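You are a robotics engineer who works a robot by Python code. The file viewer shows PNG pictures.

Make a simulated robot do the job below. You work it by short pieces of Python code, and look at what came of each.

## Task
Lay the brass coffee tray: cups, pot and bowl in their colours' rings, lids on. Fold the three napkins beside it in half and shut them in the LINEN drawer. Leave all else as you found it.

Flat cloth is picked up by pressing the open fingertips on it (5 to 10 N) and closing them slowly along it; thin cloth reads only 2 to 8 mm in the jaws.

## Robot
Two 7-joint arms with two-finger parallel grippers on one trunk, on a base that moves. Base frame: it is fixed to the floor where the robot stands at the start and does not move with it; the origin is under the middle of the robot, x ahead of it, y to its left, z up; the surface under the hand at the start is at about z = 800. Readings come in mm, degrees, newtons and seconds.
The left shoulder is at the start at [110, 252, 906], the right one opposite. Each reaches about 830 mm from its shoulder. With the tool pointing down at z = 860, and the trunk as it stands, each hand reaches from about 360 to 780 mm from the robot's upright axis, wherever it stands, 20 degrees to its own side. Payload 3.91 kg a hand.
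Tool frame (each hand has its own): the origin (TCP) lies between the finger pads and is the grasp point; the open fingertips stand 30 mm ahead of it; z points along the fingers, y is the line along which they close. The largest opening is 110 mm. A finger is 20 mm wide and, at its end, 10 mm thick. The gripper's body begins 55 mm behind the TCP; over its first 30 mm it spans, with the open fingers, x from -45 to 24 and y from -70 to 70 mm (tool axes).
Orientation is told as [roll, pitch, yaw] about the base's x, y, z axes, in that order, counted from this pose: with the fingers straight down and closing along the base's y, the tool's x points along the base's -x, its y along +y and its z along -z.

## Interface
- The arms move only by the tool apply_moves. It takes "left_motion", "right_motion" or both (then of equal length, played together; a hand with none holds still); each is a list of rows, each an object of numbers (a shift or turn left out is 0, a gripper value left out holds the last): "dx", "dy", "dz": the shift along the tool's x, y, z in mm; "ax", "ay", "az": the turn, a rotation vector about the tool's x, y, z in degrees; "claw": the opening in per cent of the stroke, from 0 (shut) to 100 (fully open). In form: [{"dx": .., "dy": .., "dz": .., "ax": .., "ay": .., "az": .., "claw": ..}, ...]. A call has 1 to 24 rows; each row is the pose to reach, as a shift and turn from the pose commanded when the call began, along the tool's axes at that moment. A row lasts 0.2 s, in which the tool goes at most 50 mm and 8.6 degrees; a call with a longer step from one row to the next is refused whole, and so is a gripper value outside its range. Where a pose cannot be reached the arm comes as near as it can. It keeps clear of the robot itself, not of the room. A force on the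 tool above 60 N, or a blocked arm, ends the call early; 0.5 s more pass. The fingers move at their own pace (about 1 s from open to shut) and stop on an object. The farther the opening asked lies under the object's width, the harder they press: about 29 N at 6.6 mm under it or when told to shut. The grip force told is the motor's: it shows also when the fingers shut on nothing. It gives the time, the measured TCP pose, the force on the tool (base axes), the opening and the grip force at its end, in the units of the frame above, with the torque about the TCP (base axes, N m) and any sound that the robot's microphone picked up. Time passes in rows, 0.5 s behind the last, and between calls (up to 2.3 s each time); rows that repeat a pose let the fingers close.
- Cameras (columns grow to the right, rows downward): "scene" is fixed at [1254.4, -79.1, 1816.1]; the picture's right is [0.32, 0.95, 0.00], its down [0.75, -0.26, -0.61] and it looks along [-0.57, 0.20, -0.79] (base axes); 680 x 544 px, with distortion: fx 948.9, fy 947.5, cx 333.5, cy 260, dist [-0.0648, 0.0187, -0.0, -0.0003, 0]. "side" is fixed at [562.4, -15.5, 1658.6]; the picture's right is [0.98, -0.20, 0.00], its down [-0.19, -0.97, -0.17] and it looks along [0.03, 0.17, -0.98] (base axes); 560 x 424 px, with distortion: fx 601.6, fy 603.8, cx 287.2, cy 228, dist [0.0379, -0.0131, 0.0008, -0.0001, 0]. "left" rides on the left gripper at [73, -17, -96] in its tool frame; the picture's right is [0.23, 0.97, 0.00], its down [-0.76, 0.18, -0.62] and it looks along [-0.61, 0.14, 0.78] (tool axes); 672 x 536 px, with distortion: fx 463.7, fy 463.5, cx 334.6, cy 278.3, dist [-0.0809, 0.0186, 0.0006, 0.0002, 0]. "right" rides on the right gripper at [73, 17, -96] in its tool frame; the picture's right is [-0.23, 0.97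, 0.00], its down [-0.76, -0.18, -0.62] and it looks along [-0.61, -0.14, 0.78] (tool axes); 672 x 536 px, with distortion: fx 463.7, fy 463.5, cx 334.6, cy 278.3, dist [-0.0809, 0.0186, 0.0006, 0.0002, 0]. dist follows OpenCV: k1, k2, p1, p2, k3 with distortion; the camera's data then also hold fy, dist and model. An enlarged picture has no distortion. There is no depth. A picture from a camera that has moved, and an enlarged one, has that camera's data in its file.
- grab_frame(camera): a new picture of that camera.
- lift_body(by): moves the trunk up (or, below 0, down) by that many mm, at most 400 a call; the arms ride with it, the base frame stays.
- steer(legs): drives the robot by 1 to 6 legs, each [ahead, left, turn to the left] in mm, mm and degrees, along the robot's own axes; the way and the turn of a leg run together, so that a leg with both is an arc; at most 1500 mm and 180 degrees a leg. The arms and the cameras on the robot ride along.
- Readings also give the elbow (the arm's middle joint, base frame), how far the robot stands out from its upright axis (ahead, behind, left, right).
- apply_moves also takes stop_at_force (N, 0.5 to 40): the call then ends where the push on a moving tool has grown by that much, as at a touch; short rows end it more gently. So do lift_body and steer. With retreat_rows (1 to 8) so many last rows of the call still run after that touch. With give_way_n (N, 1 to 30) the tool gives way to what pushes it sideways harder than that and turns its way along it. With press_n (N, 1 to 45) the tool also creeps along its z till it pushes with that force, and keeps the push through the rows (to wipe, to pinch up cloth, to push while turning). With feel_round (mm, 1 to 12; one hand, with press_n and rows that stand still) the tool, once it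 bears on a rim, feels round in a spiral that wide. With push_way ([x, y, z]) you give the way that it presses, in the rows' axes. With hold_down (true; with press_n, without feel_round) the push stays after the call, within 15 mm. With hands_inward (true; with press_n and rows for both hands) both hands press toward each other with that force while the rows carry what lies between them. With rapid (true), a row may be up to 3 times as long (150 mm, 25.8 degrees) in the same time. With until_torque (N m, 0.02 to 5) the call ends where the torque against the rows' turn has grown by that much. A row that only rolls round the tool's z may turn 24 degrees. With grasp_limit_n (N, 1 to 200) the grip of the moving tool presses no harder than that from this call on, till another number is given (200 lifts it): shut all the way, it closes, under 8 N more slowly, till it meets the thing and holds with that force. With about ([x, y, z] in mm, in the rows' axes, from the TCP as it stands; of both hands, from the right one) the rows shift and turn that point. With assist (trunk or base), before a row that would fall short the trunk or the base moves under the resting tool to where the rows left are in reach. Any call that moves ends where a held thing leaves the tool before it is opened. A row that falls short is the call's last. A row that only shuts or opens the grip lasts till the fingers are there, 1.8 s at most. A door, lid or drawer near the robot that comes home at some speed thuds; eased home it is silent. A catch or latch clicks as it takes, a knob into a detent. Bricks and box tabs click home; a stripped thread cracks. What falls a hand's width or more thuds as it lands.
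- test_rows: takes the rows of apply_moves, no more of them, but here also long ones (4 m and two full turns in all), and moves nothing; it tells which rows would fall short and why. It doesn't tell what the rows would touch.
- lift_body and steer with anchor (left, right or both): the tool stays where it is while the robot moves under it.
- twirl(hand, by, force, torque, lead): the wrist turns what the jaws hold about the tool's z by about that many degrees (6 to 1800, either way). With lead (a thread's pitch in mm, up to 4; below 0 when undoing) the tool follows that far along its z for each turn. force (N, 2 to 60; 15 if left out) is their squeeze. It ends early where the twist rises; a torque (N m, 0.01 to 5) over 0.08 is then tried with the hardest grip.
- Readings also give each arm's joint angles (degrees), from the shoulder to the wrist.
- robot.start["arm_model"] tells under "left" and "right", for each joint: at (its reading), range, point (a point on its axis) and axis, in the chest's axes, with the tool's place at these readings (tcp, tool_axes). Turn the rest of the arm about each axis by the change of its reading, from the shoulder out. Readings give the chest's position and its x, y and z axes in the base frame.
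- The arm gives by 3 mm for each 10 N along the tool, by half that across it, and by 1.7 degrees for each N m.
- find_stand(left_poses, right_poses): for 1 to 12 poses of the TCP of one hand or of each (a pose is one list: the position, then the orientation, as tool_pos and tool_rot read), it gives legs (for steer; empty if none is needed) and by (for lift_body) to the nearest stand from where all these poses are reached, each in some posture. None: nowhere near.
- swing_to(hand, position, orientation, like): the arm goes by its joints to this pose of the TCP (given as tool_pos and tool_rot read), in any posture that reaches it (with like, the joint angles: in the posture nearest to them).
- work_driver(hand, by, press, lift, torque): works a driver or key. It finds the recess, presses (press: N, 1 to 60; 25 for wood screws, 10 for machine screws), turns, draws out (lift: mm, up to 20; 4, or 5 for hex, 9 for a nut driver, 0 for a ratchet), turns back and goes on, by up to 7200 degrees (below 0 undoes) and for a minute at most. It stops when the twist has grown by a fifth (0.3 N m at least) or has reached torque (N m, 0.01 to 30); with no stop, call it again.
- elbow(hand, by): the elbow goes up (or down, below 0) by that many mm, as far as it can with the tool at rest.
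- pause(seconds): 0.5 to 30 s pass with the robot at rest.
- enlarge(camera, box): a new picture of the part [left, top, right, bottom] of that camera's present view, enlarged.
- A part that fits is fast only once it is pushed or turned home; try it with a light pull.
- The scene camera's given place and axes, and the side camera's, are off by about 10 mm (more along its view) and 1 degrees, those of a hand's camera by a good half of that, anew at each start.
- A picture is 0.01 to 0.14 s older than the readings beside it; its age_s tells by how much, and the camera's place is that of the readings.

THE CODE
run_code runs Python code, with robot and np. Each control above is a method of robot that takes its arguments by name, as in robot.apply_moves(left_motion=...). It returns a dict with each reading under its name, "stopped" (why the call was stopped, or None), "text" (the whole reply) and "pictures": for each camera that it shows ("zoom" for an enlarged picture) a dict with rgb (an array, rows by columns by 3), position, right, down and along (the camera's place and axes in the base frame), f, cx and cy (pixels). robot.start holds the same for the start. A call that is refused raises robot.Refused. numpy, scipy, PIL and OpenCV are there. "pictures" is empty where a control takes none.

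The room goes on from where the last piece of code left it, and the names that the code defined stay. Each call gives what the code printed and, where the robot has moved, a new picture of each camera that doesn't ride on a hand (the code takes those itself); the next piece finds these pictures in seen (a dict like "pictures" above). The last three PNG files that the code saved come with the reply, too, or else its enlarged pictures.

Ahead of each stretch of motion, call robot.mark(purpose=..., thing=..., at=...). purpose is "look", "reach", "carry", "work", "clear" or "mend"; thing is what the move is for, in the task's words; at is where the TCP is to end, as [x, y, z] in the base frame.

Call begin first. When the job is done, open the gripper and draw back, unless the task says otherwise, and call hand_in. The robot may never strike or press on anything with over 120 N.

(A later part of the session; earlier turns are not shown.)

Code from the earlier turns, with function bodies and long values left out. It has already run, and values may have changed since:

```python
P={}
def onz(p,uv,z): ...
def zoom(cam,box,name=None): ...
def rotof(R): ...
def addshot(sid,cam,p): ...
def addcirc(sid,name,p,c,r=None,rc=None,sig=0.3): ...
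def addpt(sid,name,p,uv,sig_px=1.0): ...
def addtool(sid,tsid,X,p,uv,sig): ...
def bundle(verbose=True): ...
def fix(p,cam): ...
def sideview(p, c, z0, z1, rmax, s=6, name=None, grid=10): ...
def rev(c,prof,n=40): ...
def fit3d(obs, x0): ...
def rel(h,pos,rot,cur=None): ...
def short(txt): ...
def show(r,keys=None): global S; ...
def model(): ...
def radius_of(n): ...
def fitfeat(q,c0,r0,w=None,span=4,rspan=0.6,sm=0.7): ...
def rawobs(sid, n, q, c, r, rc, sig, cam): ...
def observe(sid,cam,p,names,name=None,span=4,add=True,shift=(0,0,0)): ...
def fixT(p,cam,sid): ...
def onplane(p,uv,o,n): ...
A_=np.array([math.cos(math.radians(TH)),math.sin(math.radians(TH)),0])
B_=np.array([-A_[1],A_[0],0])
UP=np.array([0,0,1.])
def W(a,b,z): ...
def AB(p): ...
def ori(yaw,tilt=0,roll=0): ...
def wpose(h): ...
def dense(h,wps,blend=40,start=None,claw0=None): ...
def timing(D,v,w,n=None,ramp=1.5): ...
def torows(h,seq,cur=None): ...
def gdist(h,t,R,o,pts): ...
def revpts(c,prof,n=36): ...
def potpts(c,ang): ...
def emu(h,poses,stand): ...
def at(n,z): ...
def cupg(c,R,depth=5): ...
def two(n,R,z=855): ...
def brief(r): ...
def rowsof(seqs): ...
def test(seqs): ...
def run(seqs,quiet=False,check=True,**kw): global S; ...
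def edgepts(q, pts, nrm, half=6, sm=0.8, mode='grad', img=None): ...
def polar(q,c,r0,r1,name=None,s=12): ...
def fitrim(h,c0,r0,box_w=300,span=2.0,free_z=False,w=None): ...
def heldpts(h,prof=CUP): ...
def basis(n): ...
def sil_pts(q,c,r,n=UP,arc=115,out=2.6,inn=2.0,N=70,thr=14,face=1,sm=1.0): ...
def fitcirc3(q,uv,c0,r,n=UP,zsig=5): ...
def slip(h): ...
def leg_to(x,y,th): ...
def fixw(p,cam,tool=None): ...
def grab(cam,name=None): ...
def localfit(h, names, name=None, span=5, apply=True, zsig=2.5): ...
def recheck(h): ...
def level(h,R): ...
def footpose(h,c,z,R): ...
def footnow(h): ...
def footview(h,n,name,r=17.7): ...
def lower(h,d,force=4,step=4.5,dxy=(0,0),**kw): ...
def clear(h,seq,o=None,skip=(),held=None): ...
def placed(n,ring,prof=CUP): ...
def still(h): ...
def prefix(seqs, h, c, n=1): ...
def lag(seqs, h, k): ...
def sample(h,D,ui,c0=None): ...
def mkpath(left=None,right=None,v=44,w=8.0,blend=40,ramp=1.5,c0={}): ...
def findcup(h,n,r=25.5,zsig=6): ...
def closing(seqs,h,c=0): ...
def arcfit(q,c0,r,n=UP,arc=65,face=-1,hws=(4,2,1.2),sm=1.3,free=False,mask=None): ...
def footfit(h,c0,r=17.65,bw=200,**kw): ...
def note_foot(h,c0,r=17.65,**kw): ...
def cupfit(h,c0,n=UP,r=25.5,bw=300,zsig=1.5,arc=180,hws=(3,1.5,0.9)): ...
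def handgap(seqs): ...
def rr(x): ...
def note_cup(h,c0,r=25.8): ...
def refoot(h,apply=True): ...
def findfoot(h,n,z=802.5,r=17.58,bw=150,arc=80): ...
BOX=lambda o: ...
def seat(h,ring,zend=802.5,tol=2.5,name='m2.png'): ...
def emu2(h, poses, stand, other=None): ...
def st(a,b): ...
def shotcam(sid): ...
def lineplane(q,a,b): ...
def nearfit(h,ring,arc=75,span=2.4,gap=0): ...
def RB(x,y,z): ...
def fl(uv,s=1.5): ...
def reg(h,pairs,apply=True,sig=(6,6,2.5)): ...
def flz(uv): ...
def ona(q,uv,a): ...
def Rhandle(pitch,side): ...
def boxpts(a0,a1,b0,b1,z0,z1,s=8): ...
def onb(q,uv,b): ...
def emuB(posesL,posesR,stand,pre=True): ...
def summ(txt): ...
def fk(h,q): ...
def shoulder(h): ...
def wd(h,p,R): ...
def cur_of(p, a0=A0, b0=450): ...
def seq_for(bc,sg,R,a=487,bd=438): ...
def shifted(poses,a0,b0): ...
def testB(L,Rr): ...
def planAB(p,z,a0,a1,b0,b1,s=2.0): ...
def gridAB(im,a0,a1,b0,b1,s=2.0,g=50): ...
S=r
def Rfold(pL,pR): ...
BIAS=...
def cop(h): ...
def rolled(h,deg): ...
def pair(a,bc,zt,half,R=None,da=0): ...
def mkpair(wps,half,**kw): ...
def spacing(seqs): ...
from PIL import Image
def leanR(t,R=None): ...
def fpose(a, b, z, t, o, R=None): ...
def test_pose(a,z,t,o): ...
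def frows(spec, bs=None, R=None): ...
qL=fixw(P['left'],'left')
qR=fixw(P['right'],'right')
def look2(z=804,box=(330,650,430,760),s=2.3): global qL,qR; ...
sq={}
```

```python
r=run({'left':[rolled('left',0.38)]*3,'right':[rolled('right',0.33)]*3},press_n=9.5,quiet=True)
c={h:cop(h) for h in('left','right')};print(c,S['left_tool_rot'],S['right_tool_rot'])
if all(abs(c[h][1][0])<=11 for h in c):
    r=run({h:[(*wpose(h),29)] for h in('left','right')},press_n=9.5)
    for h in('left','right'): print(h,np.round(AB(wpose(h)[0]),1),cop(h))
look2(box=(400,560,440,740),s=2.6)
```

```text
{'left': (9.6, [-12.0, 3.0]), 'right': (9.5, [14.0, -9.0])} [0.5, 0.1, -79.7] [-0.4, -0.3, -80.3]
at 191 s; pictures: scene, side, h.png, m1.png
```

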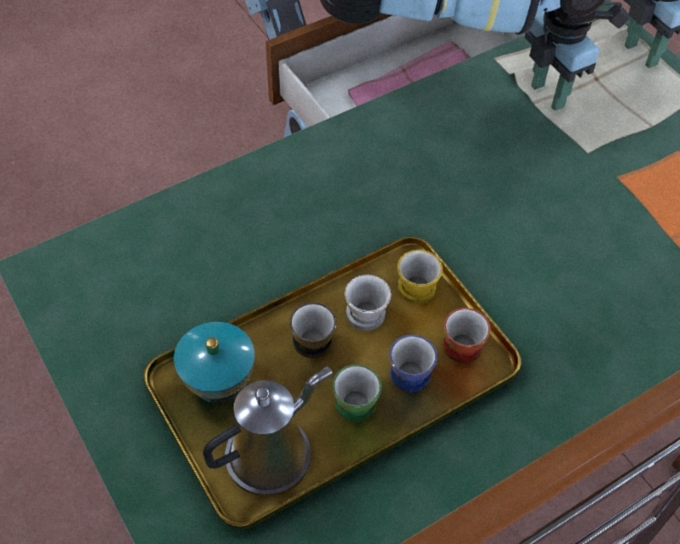

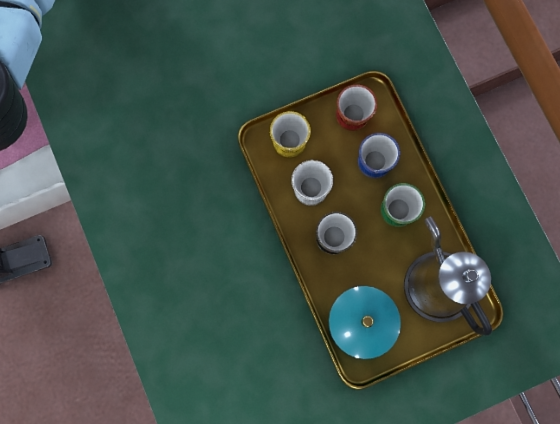

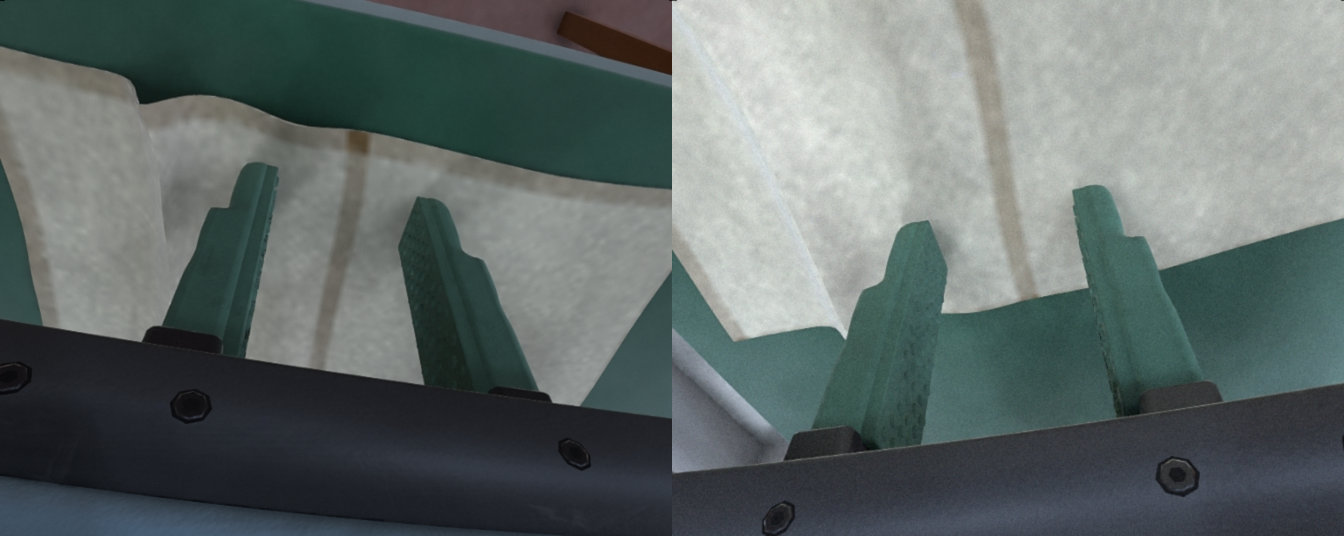

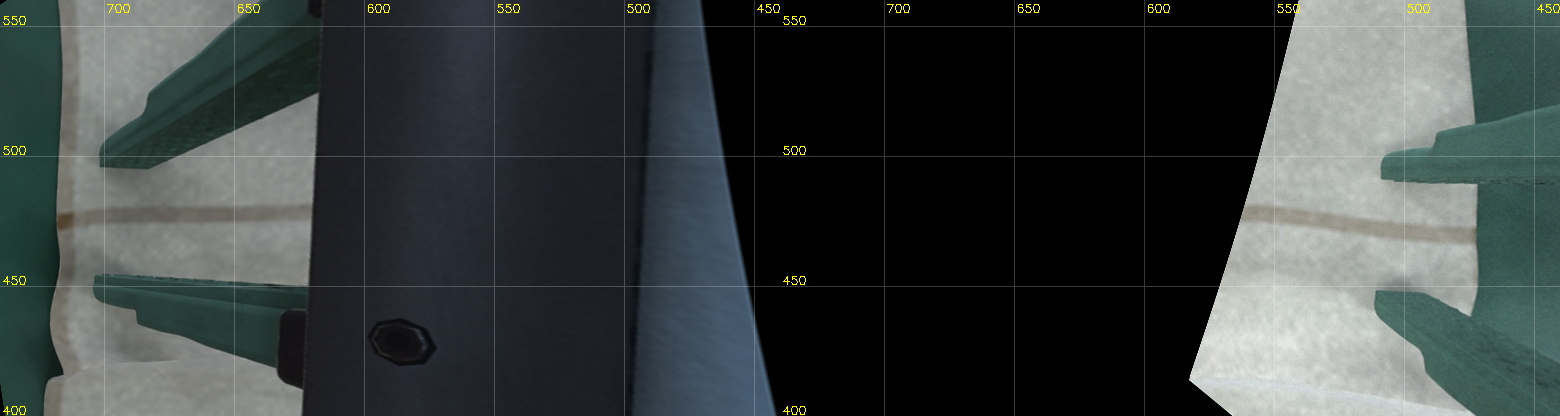

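```python
l=rolled('left',0.15);q=rolled('right',-0.2)
r=run({'left':[l,(l[0],l[1],28)],'right':[q,(q[0],q[1],28)]},press_n=9.5)
for h in('left','right'): print(h,np.round(AB(wpose(h)[0]),1),cop(h))
look2(box=(400,560,440,740),s=2.6)
```

```text
t=192.2 stop=None
 left: w=[308.6, 779.4, 831.6] rot=[0.2, 0.0, -79.7] F=[-3.7, -0.1, 10.5] T=[0.09, 0.07, 0.01] op=26.8 gf=0.0 q=[104, 44, -82, 96, 79, -88, -41]
 right: w=[347.0, 591.6, 832.9] rot=[-0.3, 0.0, -80.2] F=[0.2, 0.1, 8.8] T=[-0.1, -0.12, 0.0] op=27.0 gf=2.6 q=[109, 1, -90, 70, -100, 86, -18]
 left joints allow a turn about the tool's z of: [130.0, -220.0]
 right joints allow a turn about the tool's z of: [190.0, -150.0]
 stops so far: 1
left [473.6 691.6 831.6] (10.2, [7.0, 2.0])
right [469.4 500.  832.9] (8.6, [4.0, -11.0])
at 192 s; pictures: scene, side, h.png, m1.png
```

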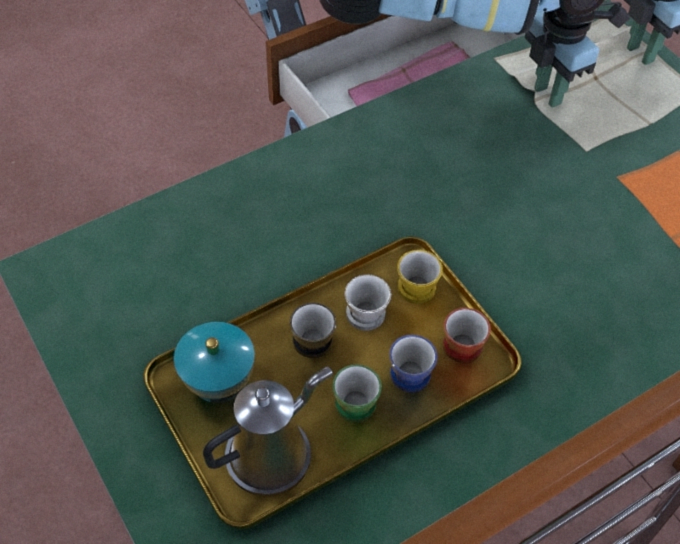

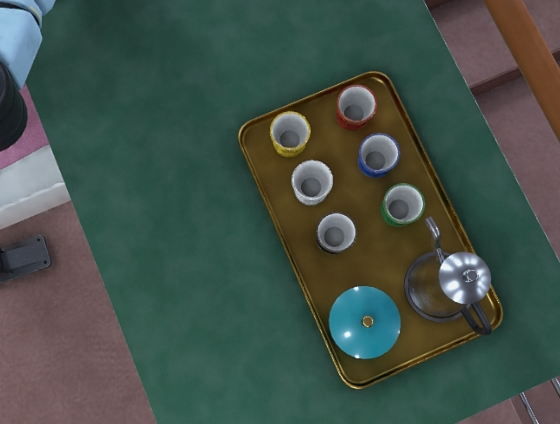

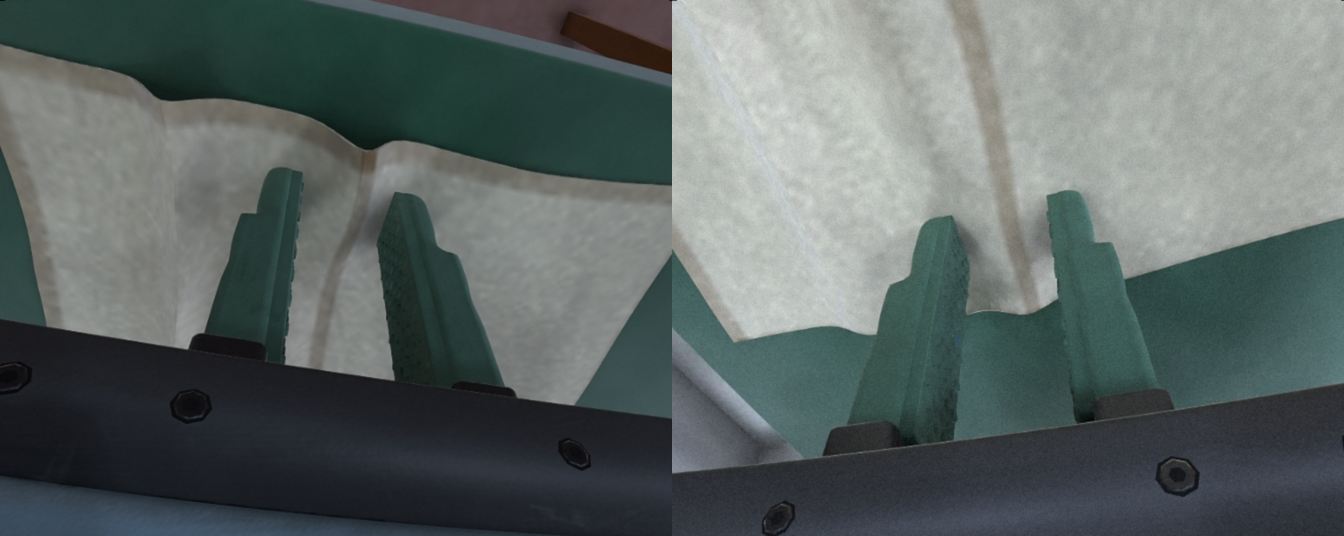

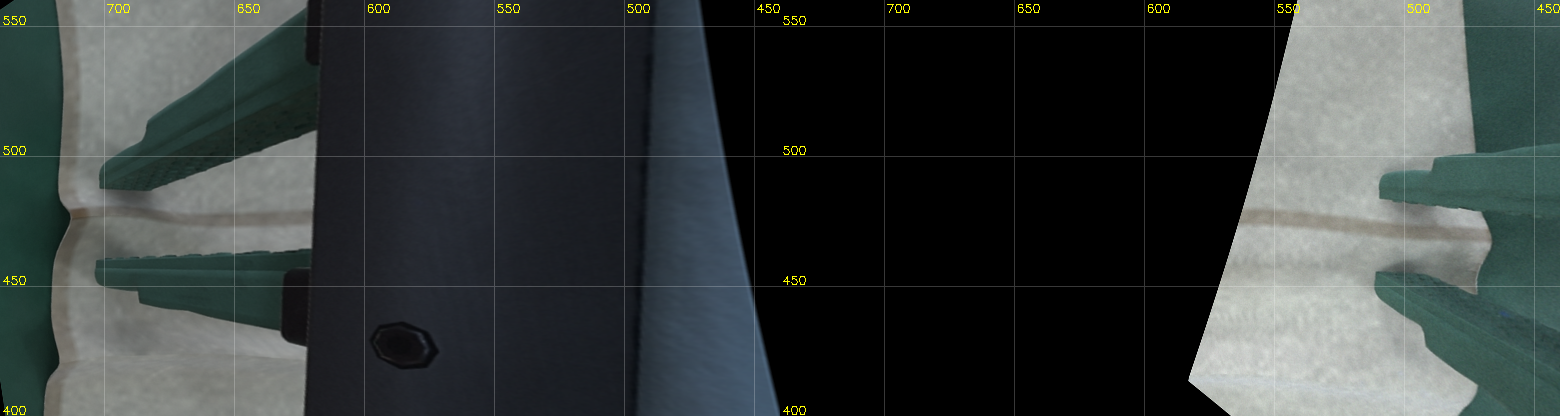

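```python
r=run({h:[(*wpose(h),0)]*3 for h in('left','right')},press_n=9)
for h in('left','right'): print(h,np.round(AB(wpose(h)[0]),1),cop(h))
look2(box=(340,620,440,740),s=2.6)
c=zoom('scene',[490,0,680,152],'z.png')
```

```text
t=197.8 stop=None
 left: w=[311.0, 779.5, 831.7] rot=[0.4, -0.1, -80.0] F=[2.0, 0.2, 9.0] T=[0.1, 0.06, -0.02] op=2.6 gf=3.3 q=[104, 44, -82, 96, 79, -88, -42]
 right: w=[347.4, 591.7, 833.3] rot=[-0.4, 0.2, -80.0] F=[0.9, 1.4, 9.3] T=[-0.02, -0.1, 0.03] op=3.1 gf=11.1 q=[109, 1, -90, 70, -100, 86, -18]
 left_mean force: [1.86, 0.17, 9.23]
 right_mean force: [1.05, 1.43, 8.68]
 left joints allow a turn about the tool's z of: [130.0, -220.0]
 right joints allow a turn about the tool's z of: [190.0, -150.0]
 stops so far: 1
left [476.  691.2 831.7] (8.7, [-10.0, 6.0])
right [469.8 500.  833.3] (9.1, [0.0, -5.0])
at 198 s; pictures: scene, side, h.png, m1.png, z.png
```

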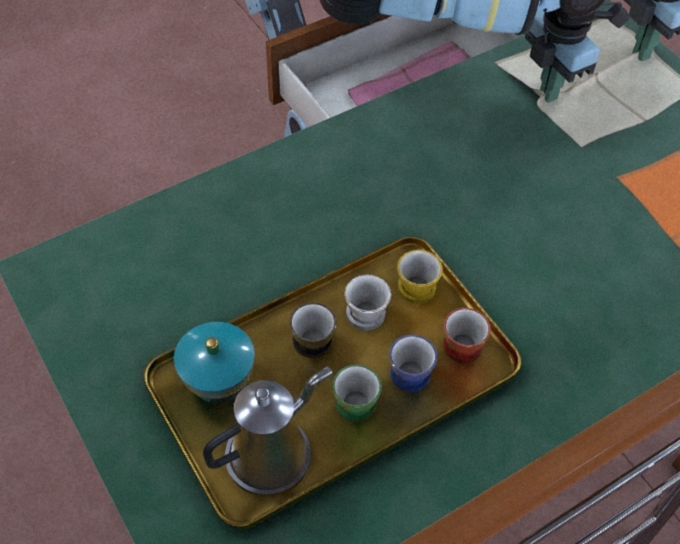

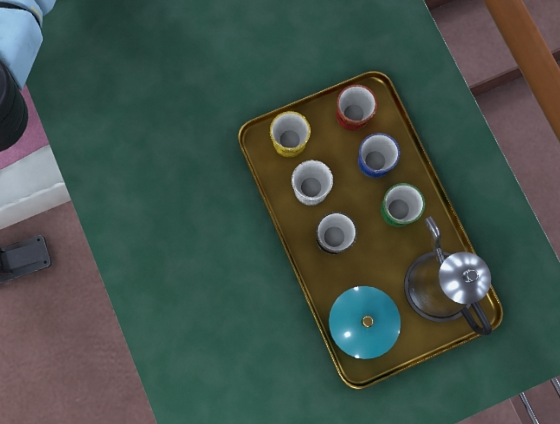

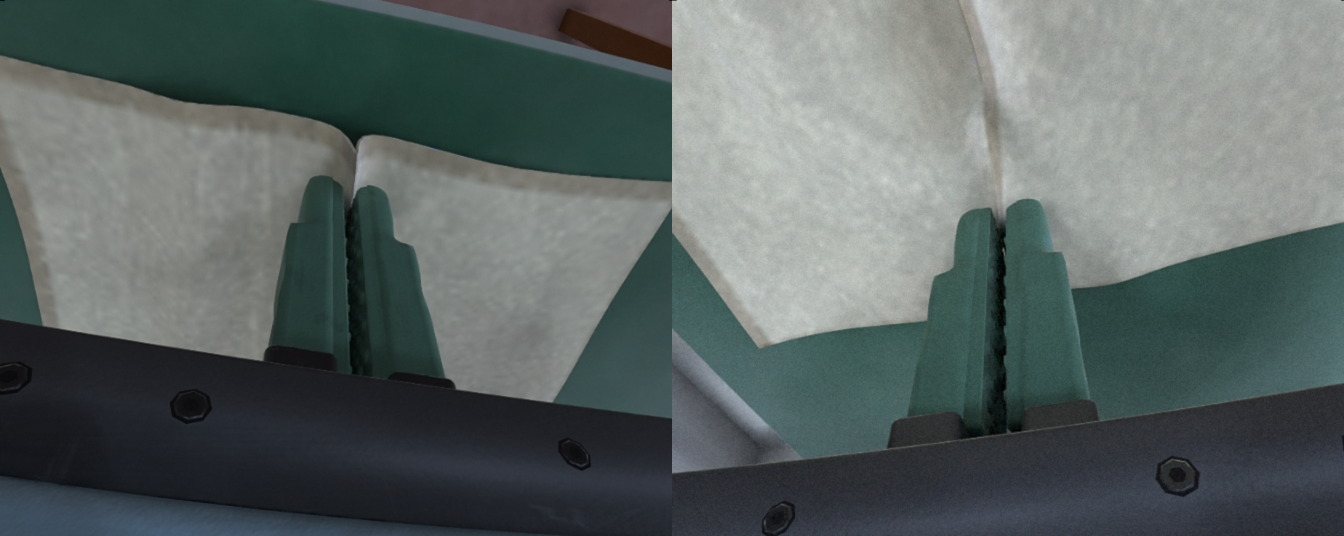

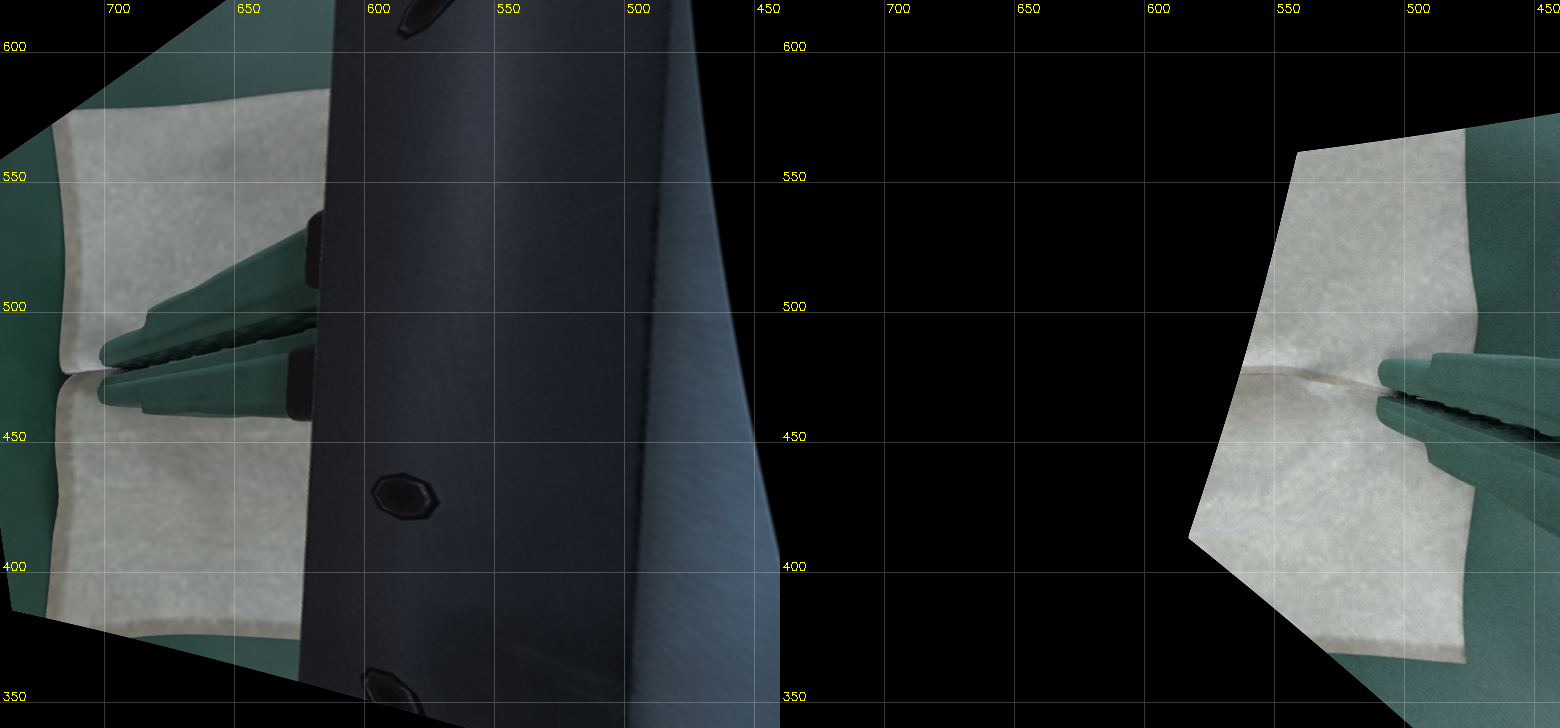

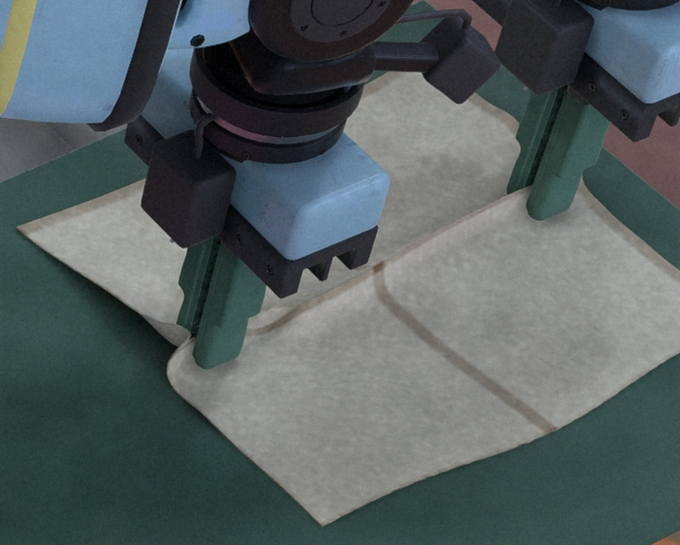

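```python
def carry_path(ztop=935,a_end=311,z_end=800,bc=438,v=26):
    tL,RL0=wpose('left');tR,RR0=wpose('right');half=np.linalg.norm((tL-tR)[:2])/2
    c=AB((tL+tR)/2);u=np.array([c[0]-a_end,c[1]-bc]);L=np.linalg.norm(u);u/=L
    W1=[(tL+UP*(ztop+30-8-tL[2]),RL0),(tR+UP*(ztop+30-8-tR[2]),RR0)]
    prs=[W1,pair(a_end+u[0]*12,bc+u[1]*12,ztop+4,half),pair(a_end,bc,ztop-60,half),pair(a_end,bc,z_end,half)]
    D={h:dense(h,[p[i] for p in prs],28) for i,h in enumerate(('left','right'))}
    n=max(timing(d,v,8,None,2) for d in D.values());ui=timing(D['left'],v,8,n,2)
    return {h:sample(h,d,ui) for h,d in D.items()},half
sq,HALF=carry_path()
print(len(sq['left']),HALF,spacing(sq))
for a,b in zip(sq['left'],sq['right']): print(np.round(AB(a[0])),np.round(AB(b[0])))
for h in sq: print(h,clear(h,sq[h]),min(int(wd(h,p,R)) for p,R,c in sq[h]))
print(test(sq))
```

```text
20 95.63373896355458 [191.3, 191.3, 191.3, 191.3, 191.3, 191.3, 191.3, 191.2, 191.2, 191.2, 191.2, 191.3, 191.2, 191.2, 191.3, 191.3, 191.3, 191.3, 191.3, 191.3]
[476. 691. 838.] [470. 500. 840.]
[476. 691. 857.] [470. 500. 859.]
[476. 691. 883.] [470. 500. 884.]
[476. 691. 909.] [470. 500. 909.]
[476. 691. 935.] [470. 500. 935.]
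[466. 682. 955.] [460. 491. 955.]
[448. 664. 959.] [443. 473. 959.]
[429. 647. 961.] [425. 455. 961.]
[411. 629. 962.] [407. 438. 962.]
[392. 611. 963.] [389. 420. 963.]
[374. 594. 965.] [371. 402. 965.]
[355. 576. 966.] [354. 385. 966.]
[336. 558. 967.] [336. 367. 967.]
[320. 543. 957.] [320. 351. 957.]
[315. 537. 933.] [315. 346. 933.]
[312. 535. 907.] [312. 343. 907.]
[311. 534. 881.] [311. 342. 881.]
[311. 534. 856.] [311. 342. 856.]
[311. 534. 836.] [311. 342. 836.]
[311. 534. 830.] [311. 342. 830.]
left {'edge': (14, 'tip+', 19)} 347
right {'edge': (13, 'tip+', 19)} 337
every row is in reach
at 198 s; pictures: scene, side
```

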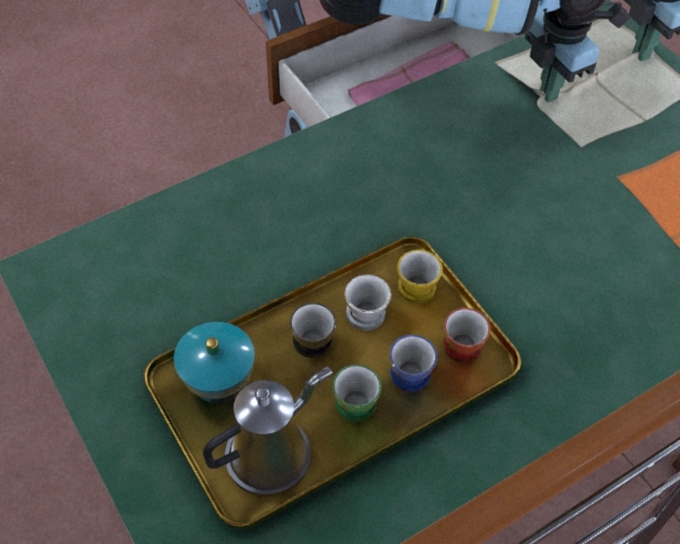

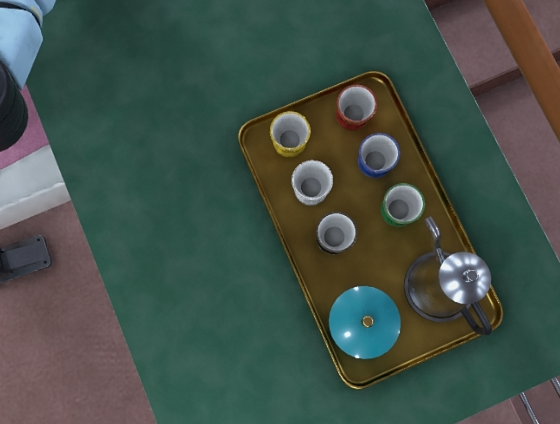

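```python
robot.mark(purpose='carry',thing='white napkin, folding as it hangs, into the LINEN drawer',at=[float(x) for x in W(200,533,700)])
sq={h:[(wpose(h)[0]+UP*d,wpose(h)[1],None) for d in (5,15,31,52,75,97,114,122)] for h in('left','right')}
r=run(sq)
grab('left');grab('right');Image.fromarray(np.hstack([P['left']['rgb'],P['right']['rgb']])).save('h.png')
c=zoom('scene',[490,0,680,152],'z.png')
```

```text
t=199.8 stop=None
 left: w=[310.9, 779.7, 949.0] rot=[0.0, 0.0, -80.1] F=[0.6, -0.2, 0.0] T=[0.02, 0.08, -0.02] op=2.3 gf=3.3 q=[115, 44, -77, 97, 88, -100, -40]
 right: w=[347.3, 591.4, 950.4] rot=[-0.7, 0.0, -80.1] F=[-0.3, 0.3, 0.0] T=[-0.02, -0.03, -0.01] op=2.1 gf=8.5 q=[119, 1, -83, 72, -92, 96, -17]
 left joints allow a turn about the tool's z of: [130.0, -210.0]
 right joints allow a turn about the tool's z of: [190.0, -150.0]
 stops so far: 1
at 201 s; pictures: scene, side, h.png, z.png
```

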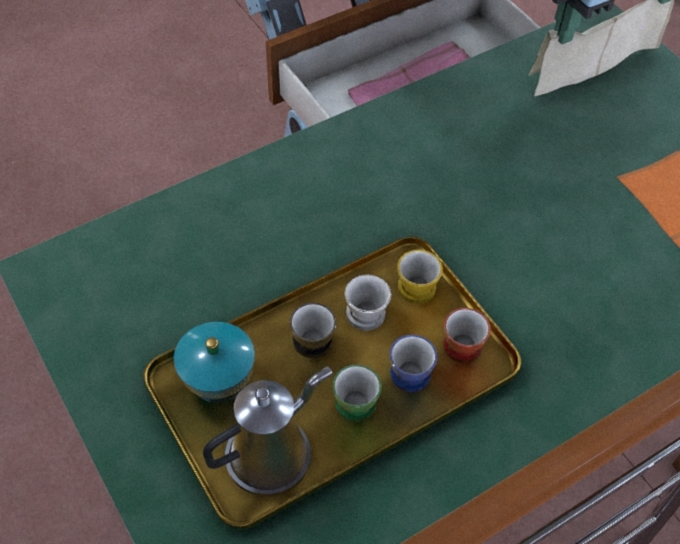

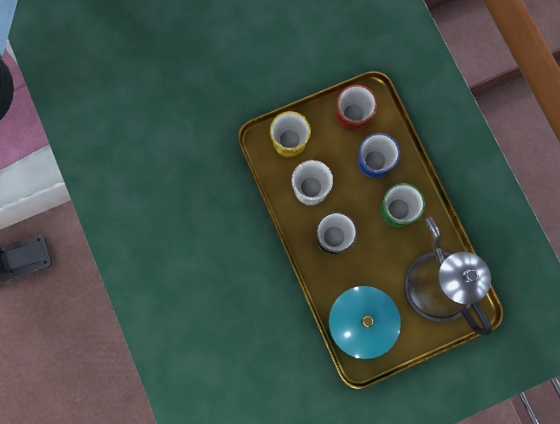

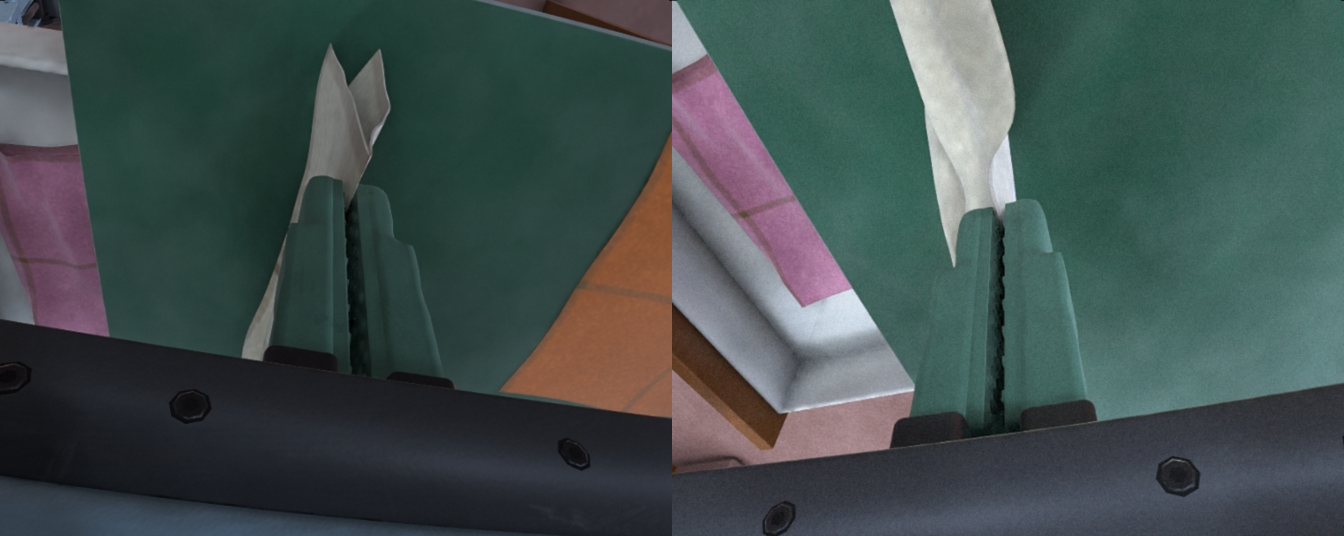

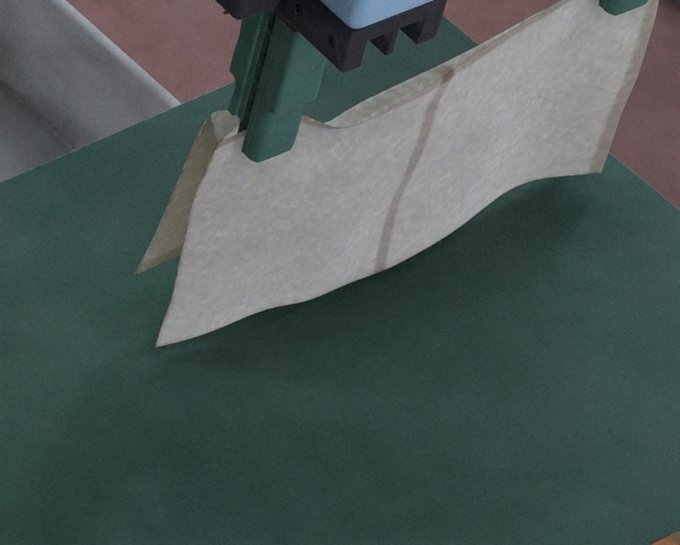

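```python
def carry2(ztop=932,a_end=306,z_end=800,bc=438,v=25):
    tL,RL0=wpose('left');tR,RR0=wpose('right');half=np.linalg.norm((tL-tR)[:2])/2
    c=AB((tL+tR)/2)
    wps=[(a_end-2,bc+2,ztop),(a_end-2,bc,ztop-60),(a_end+4,bc,z_end)]
    return mkpair(wps,half,blend=26,v=v),half
sq,HALF=carry2()
print(len(sq['left']),HALF,spacing(sq))
for h in sq: print(h,clear(h,sq[h]),min(int(wd(h,p,R)) for p,R,c in sq[h]))
r=run(sq)
grab('left');grab('right');Image.fromarray(np.hstack([P['left']['rgb'],P['right']['rgb']])).save('h.png')
```

```text
17 95.87919142665396 [191.8, 191.8, 191.7, 191.7, 191.7, 191.7, 191.7, 191.7, 191.7, 191.7, 191.7, 191.8, 191.8, 191.8, 191.8, 191.8, 191.8]
left {'edge': (15, 'tip+', 16)} 339
right {'edge': (15, 'tip+', 16)} 328
t=205.1 stop=None
 left: w=[184.3, 589.6, 829.6] rot=[-0.2, -0.2, -77.0] F=[0.4, -0.2, 0.3] T=[0.03, 0.04, -0.02] op=2.3 gf=3.0 q=[106, 30, -92, 124, 76, -89, 4]
 right: w=[226.6, 402.4, 829.3] rot=[-0.1, -0.3, -77.2] F=[-0.3, 0.2, 0.2] T=[-0.02, -0.04, 0.01] op=2.1 gf=8.6 q=[104, 35, -91, 126, -106, 90, 1]
 left joints allow a turn about the tool's z of: [180.0, -170.0]
 right joints allow a turn about the tool's z of: [180.0, -170.0]
 stops so far: 1
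at 206 s; pictures: scene, side, h.png
```

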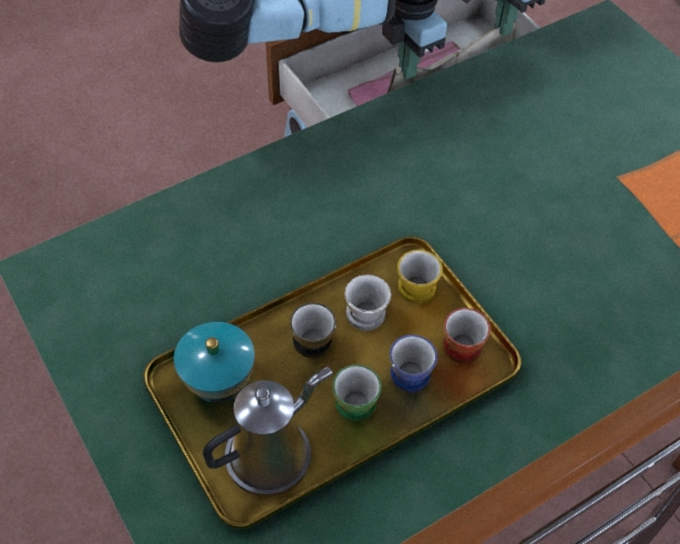

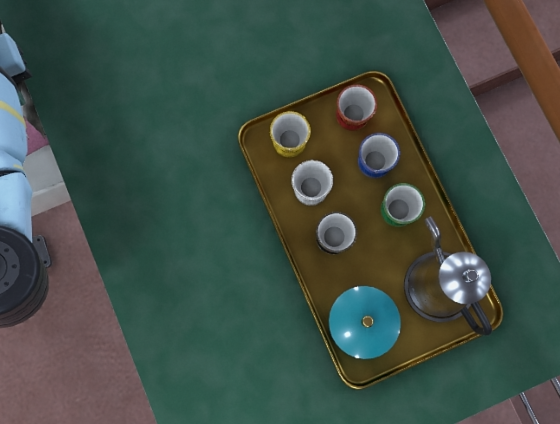

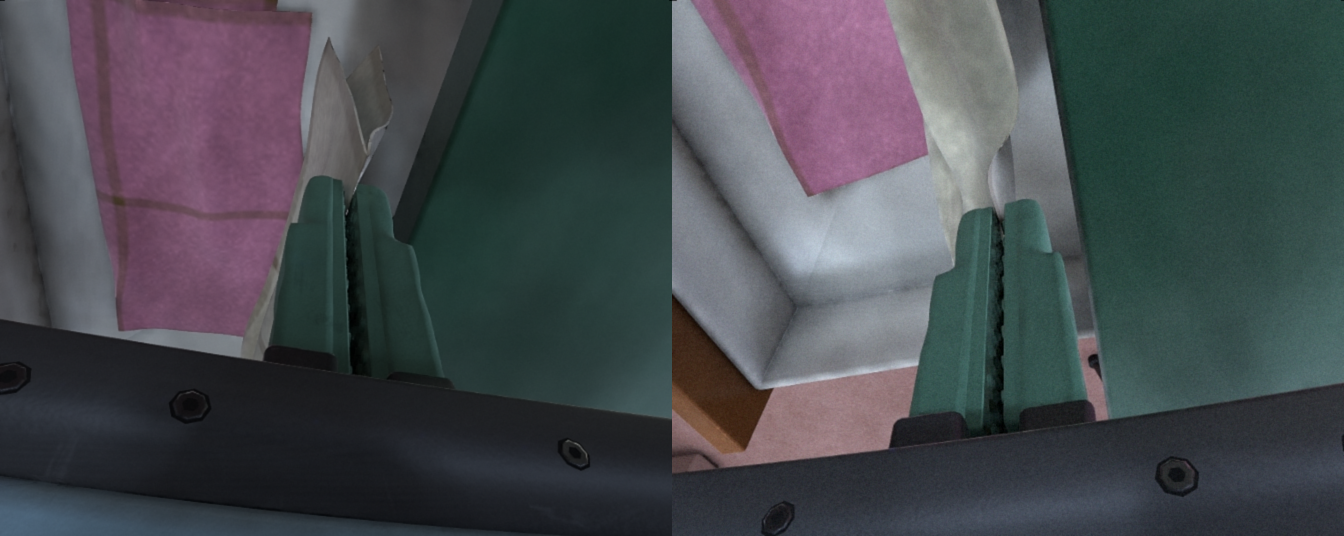

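```python
def lay_path(dz=0,v=12,a_end=193):
    wps=[(313,438,781+dz),(303,438,770+dz),(281,438,761+dz),(262,438,747+dz),(240,438,721+dz),(219,438,697+dz),(207,438,683+dz)]
    sq=mkpair(wps,HALF,blend=12,v=v,ramp=1.5)
    sq={h:s[:-1] for h,s in sq.items()}
    bs={'left':438+HALF,'right':438-HALF}
    tail=frows([(203,678+dz,5,2,None),(198,673.5+dz,12,2,None),(a_end+1,671+dz,18,2,None),(a_end,670.5+dz,20,2,None)],bs)
    return {h:sq[h]+tail[h] for h in sq},bs
sq,bs=lay_path()
print(len(sq['left']),spacing(sq))
for p,R,c in sq['left'][-8:]: print(np.round(AB(p+R[:,2]*30),1))
for h in sq: print(h,clear(h,sq[h]),min(int(wd(h,p,R)) for p,R,c in sq[h]))
r=run(sq)
look2(z=663,box=(120,360,280,620),s=2.2)
```

```text
19 [191.9, 191.8, 191.8, 191.8, 191.8, 191.8, 191.8, 191.8, 191.8, 191.8, 191.8, 191.8, 191.8, 191.8, 191.8, 191.8, 191.8, 191.8, 191.8]
[231.  533.9 710.8]
[223.6 533.9 702.3]
[216.2 533.9 693.7]
[209.5 533.9 685.9]
[202.  533.9 678.1]
[197.  533.9 673.7]
[193.  533.9 671.3]
[192.1 533.9 670.8]
left {'edge': (13, 'fin+', 2), 'front': (23, 'body', 14), 'floor': (11, 'tip+', 18), 'box': (38, 'body', 15)} 326
right {'edge': (13, 'fin+', 2), 'front': (23, 'body', 14), 'floor': (11, 'tip+', 18), 'box': (38, 'body', 15)} 319
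t=209.9 stop=None
 left: w=[79.6, 565.6, 699.5] rot=[-20.1, 0.1, -77.2] F=[0.3, 0.1, 0.5] T=[-0.01, -0.01, 0.0] op=2.3 gf=3.0 q=[90, 28, -102, 118, 75, -80, 2]
 right: w=[121.9, 379.1, 699.5] rot=[-19.7, 0.4, -77.2] F=[0.0, 0.1, 0.6] T=[0.0, -0.05, 0.02] op=2.1 gf=8.6 q=[87, 34, -100, 120, -108, 80, -2]
 left joints allow a turn about the tool's z of: [180.0, -180.0]
 right joints allow a turn about the tool's z of: [180.0, -170.0]
 stops so far: 1
at 210 s; pictures: scene, side, h.png, m1.png
```

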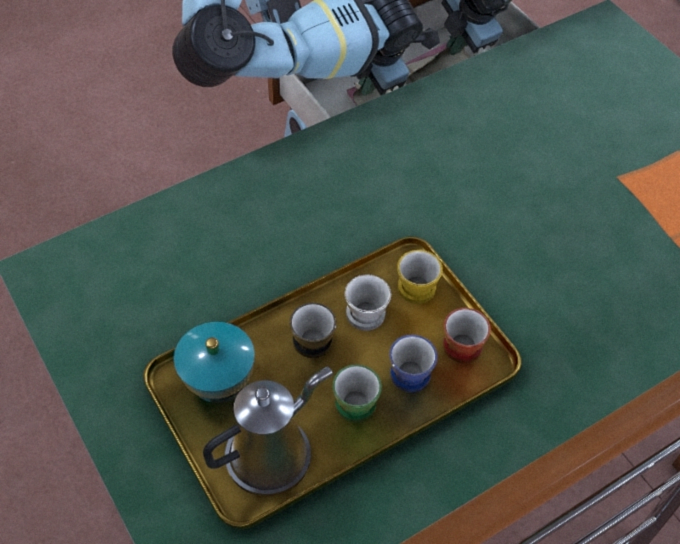

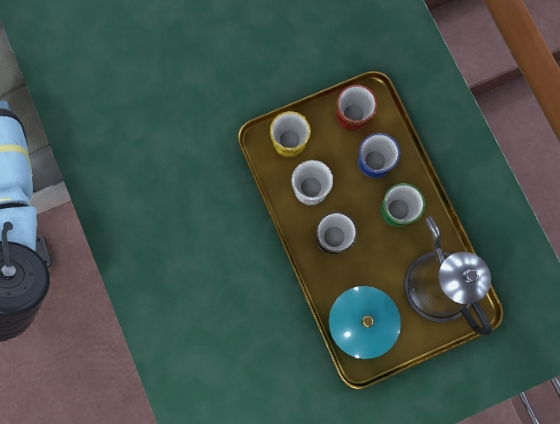

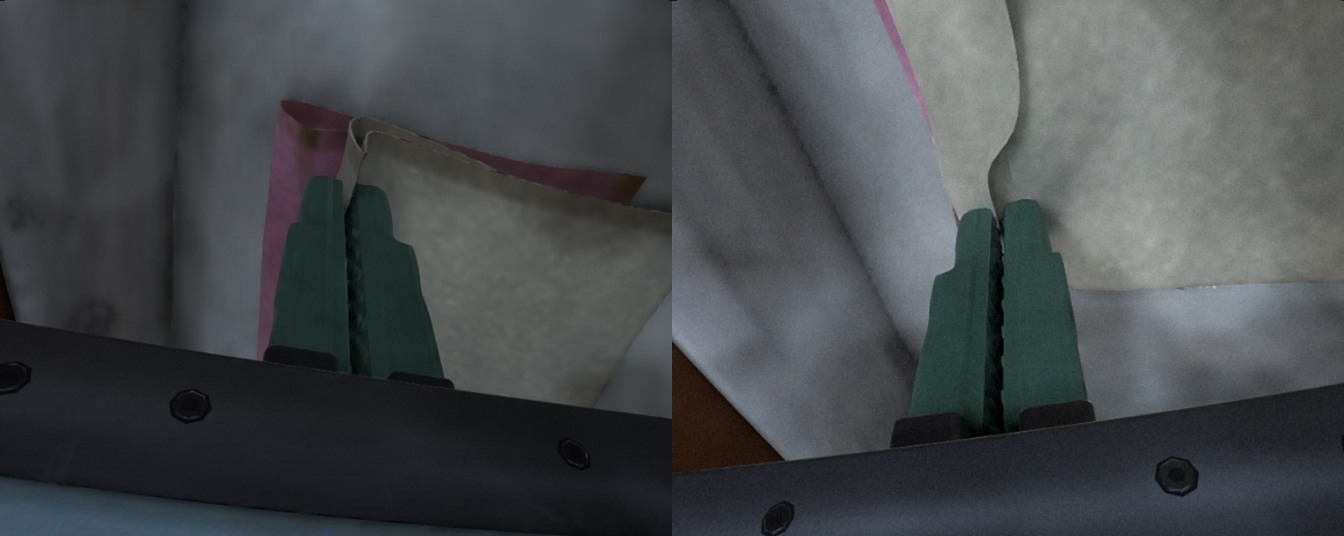

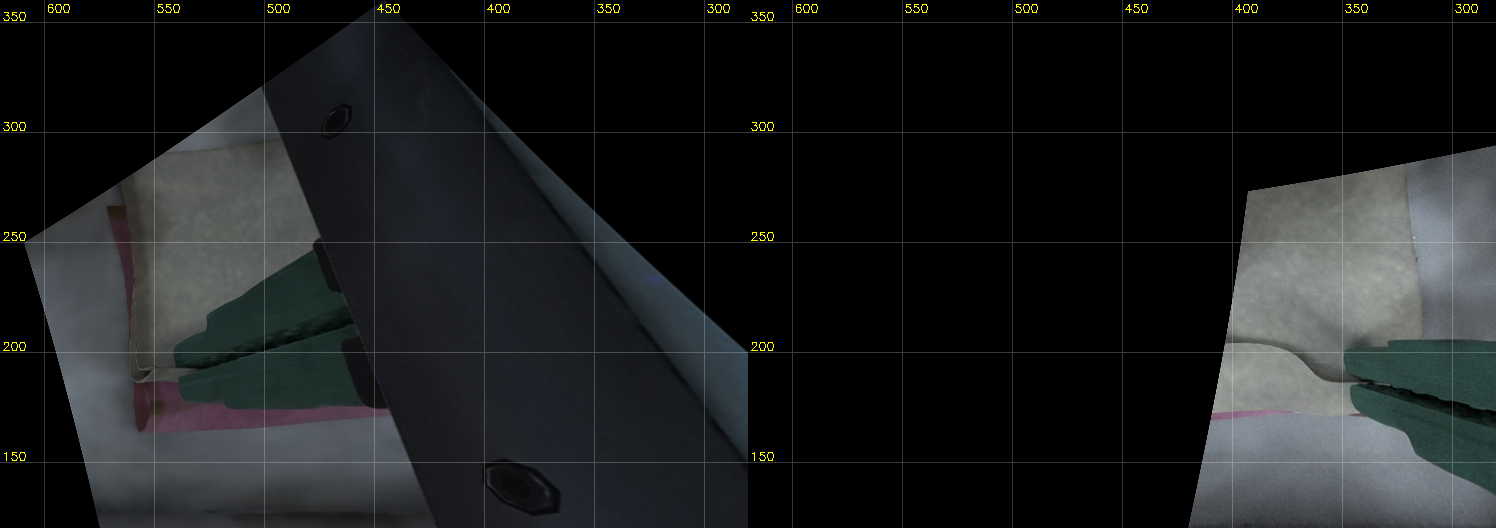

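```python
a=zoom('scene',[340,20,490,120]);b=zoom('right',[180,0,460,224])
Image.fromarray(a['rgb']).save('z.png');Image.fromarray(b['rgb']).save('z2.png')
print(np.round(AB(np.array(qR['position']))),np.round(AB(np.array(qL['position']))))
for z in (665,675,685,695): print(z,np.round(AB(onz(qR,(345,80),z)))[0],np.round(AB(onz(qR,(240,80),z)))[0],np.round(AB(onz(qR,(332,0),z)))[0],np.round(AB(onz(qR,(215,0),z)))[0])
```

```text
[248. 417. 778.] [218. 603. 795.]
665 [204. 385. 665.] [174. 389. 665.] [205. 404. 665.] [174. 409. 665.]
675 [208. 388. 675.] [180. 392. 675.] [209. 405. 675.] [181. 410. 675.]
685 [212. 391. 685.] [187. 394. 685.] [213. 406. 685.] [187. 411. 685.]
695 [216. 394. 695.] [194. 397. 695.] [216. 407. 695.] [194. 411. 695.]
at 210 s; pictures: z.png, z2.png
```

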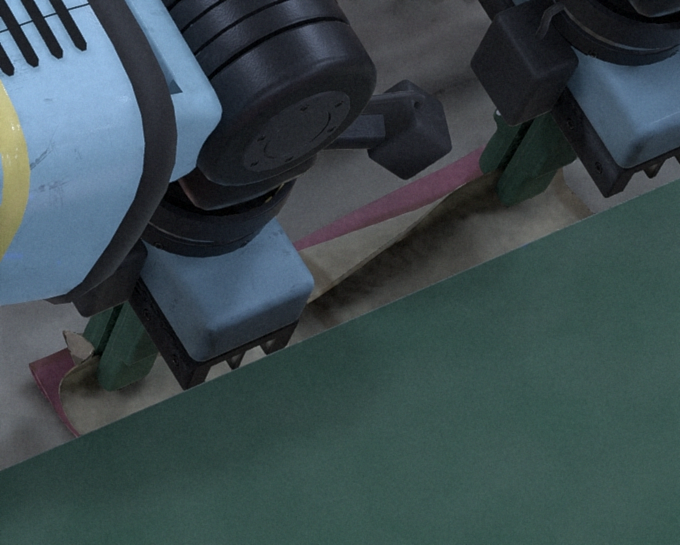

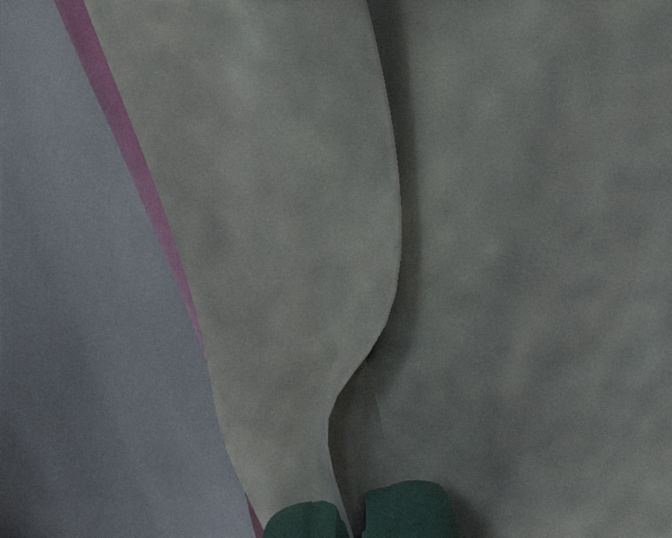

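```python
robot.mark(purpose='work',thing='white napkin: pull the fold line straight',at=[float(x) for x in wpose('left')[0]+B_*4.5+UP*6])
sq={}
for h,s in(('left',1),('right',-1)):
    t,R=wpose(h);sq[h]=[(t+(B_*s*4.5+UP*6-A_*3)*f,R,None) for f in(0.25,0.6,0.9,1)]
r=run(sq)
look2(z=663,box=(120,360,280,620),s=2.2)
a=zoom('scene',[340,20,490,120],'z.png')
```

```text
t=211.1 stop=None
 left: w=[75.9, 568.3, 705.3] rot=[-19.9, -0.1, -77.2] F=[1.2, -3.7, 0.2] T=[-0.07, -0.03, 0.02] op=2.3 gf=3.0 q=[90, 29, -102, 120, 75, -80, 3]
 right: w=[120.1, 374.8, 705.6] rot=[-19.9, 0.3, -77.3] F=[-0.9, 3.6, 0.4] T=[0.09, 0.0, -0.04] op=2.1 gf=8.7 q=[88, 34, -100, 121, -108, 80, -1]
 left joints allow a turn about the tool's z of: [180.0, -180.0]
 right joints allow a turn about the tool's z of: [180.0, -170.0]
 stops so far: 1
at 211 s; pictures: scene, side, h.png, m1.png, z.png
```

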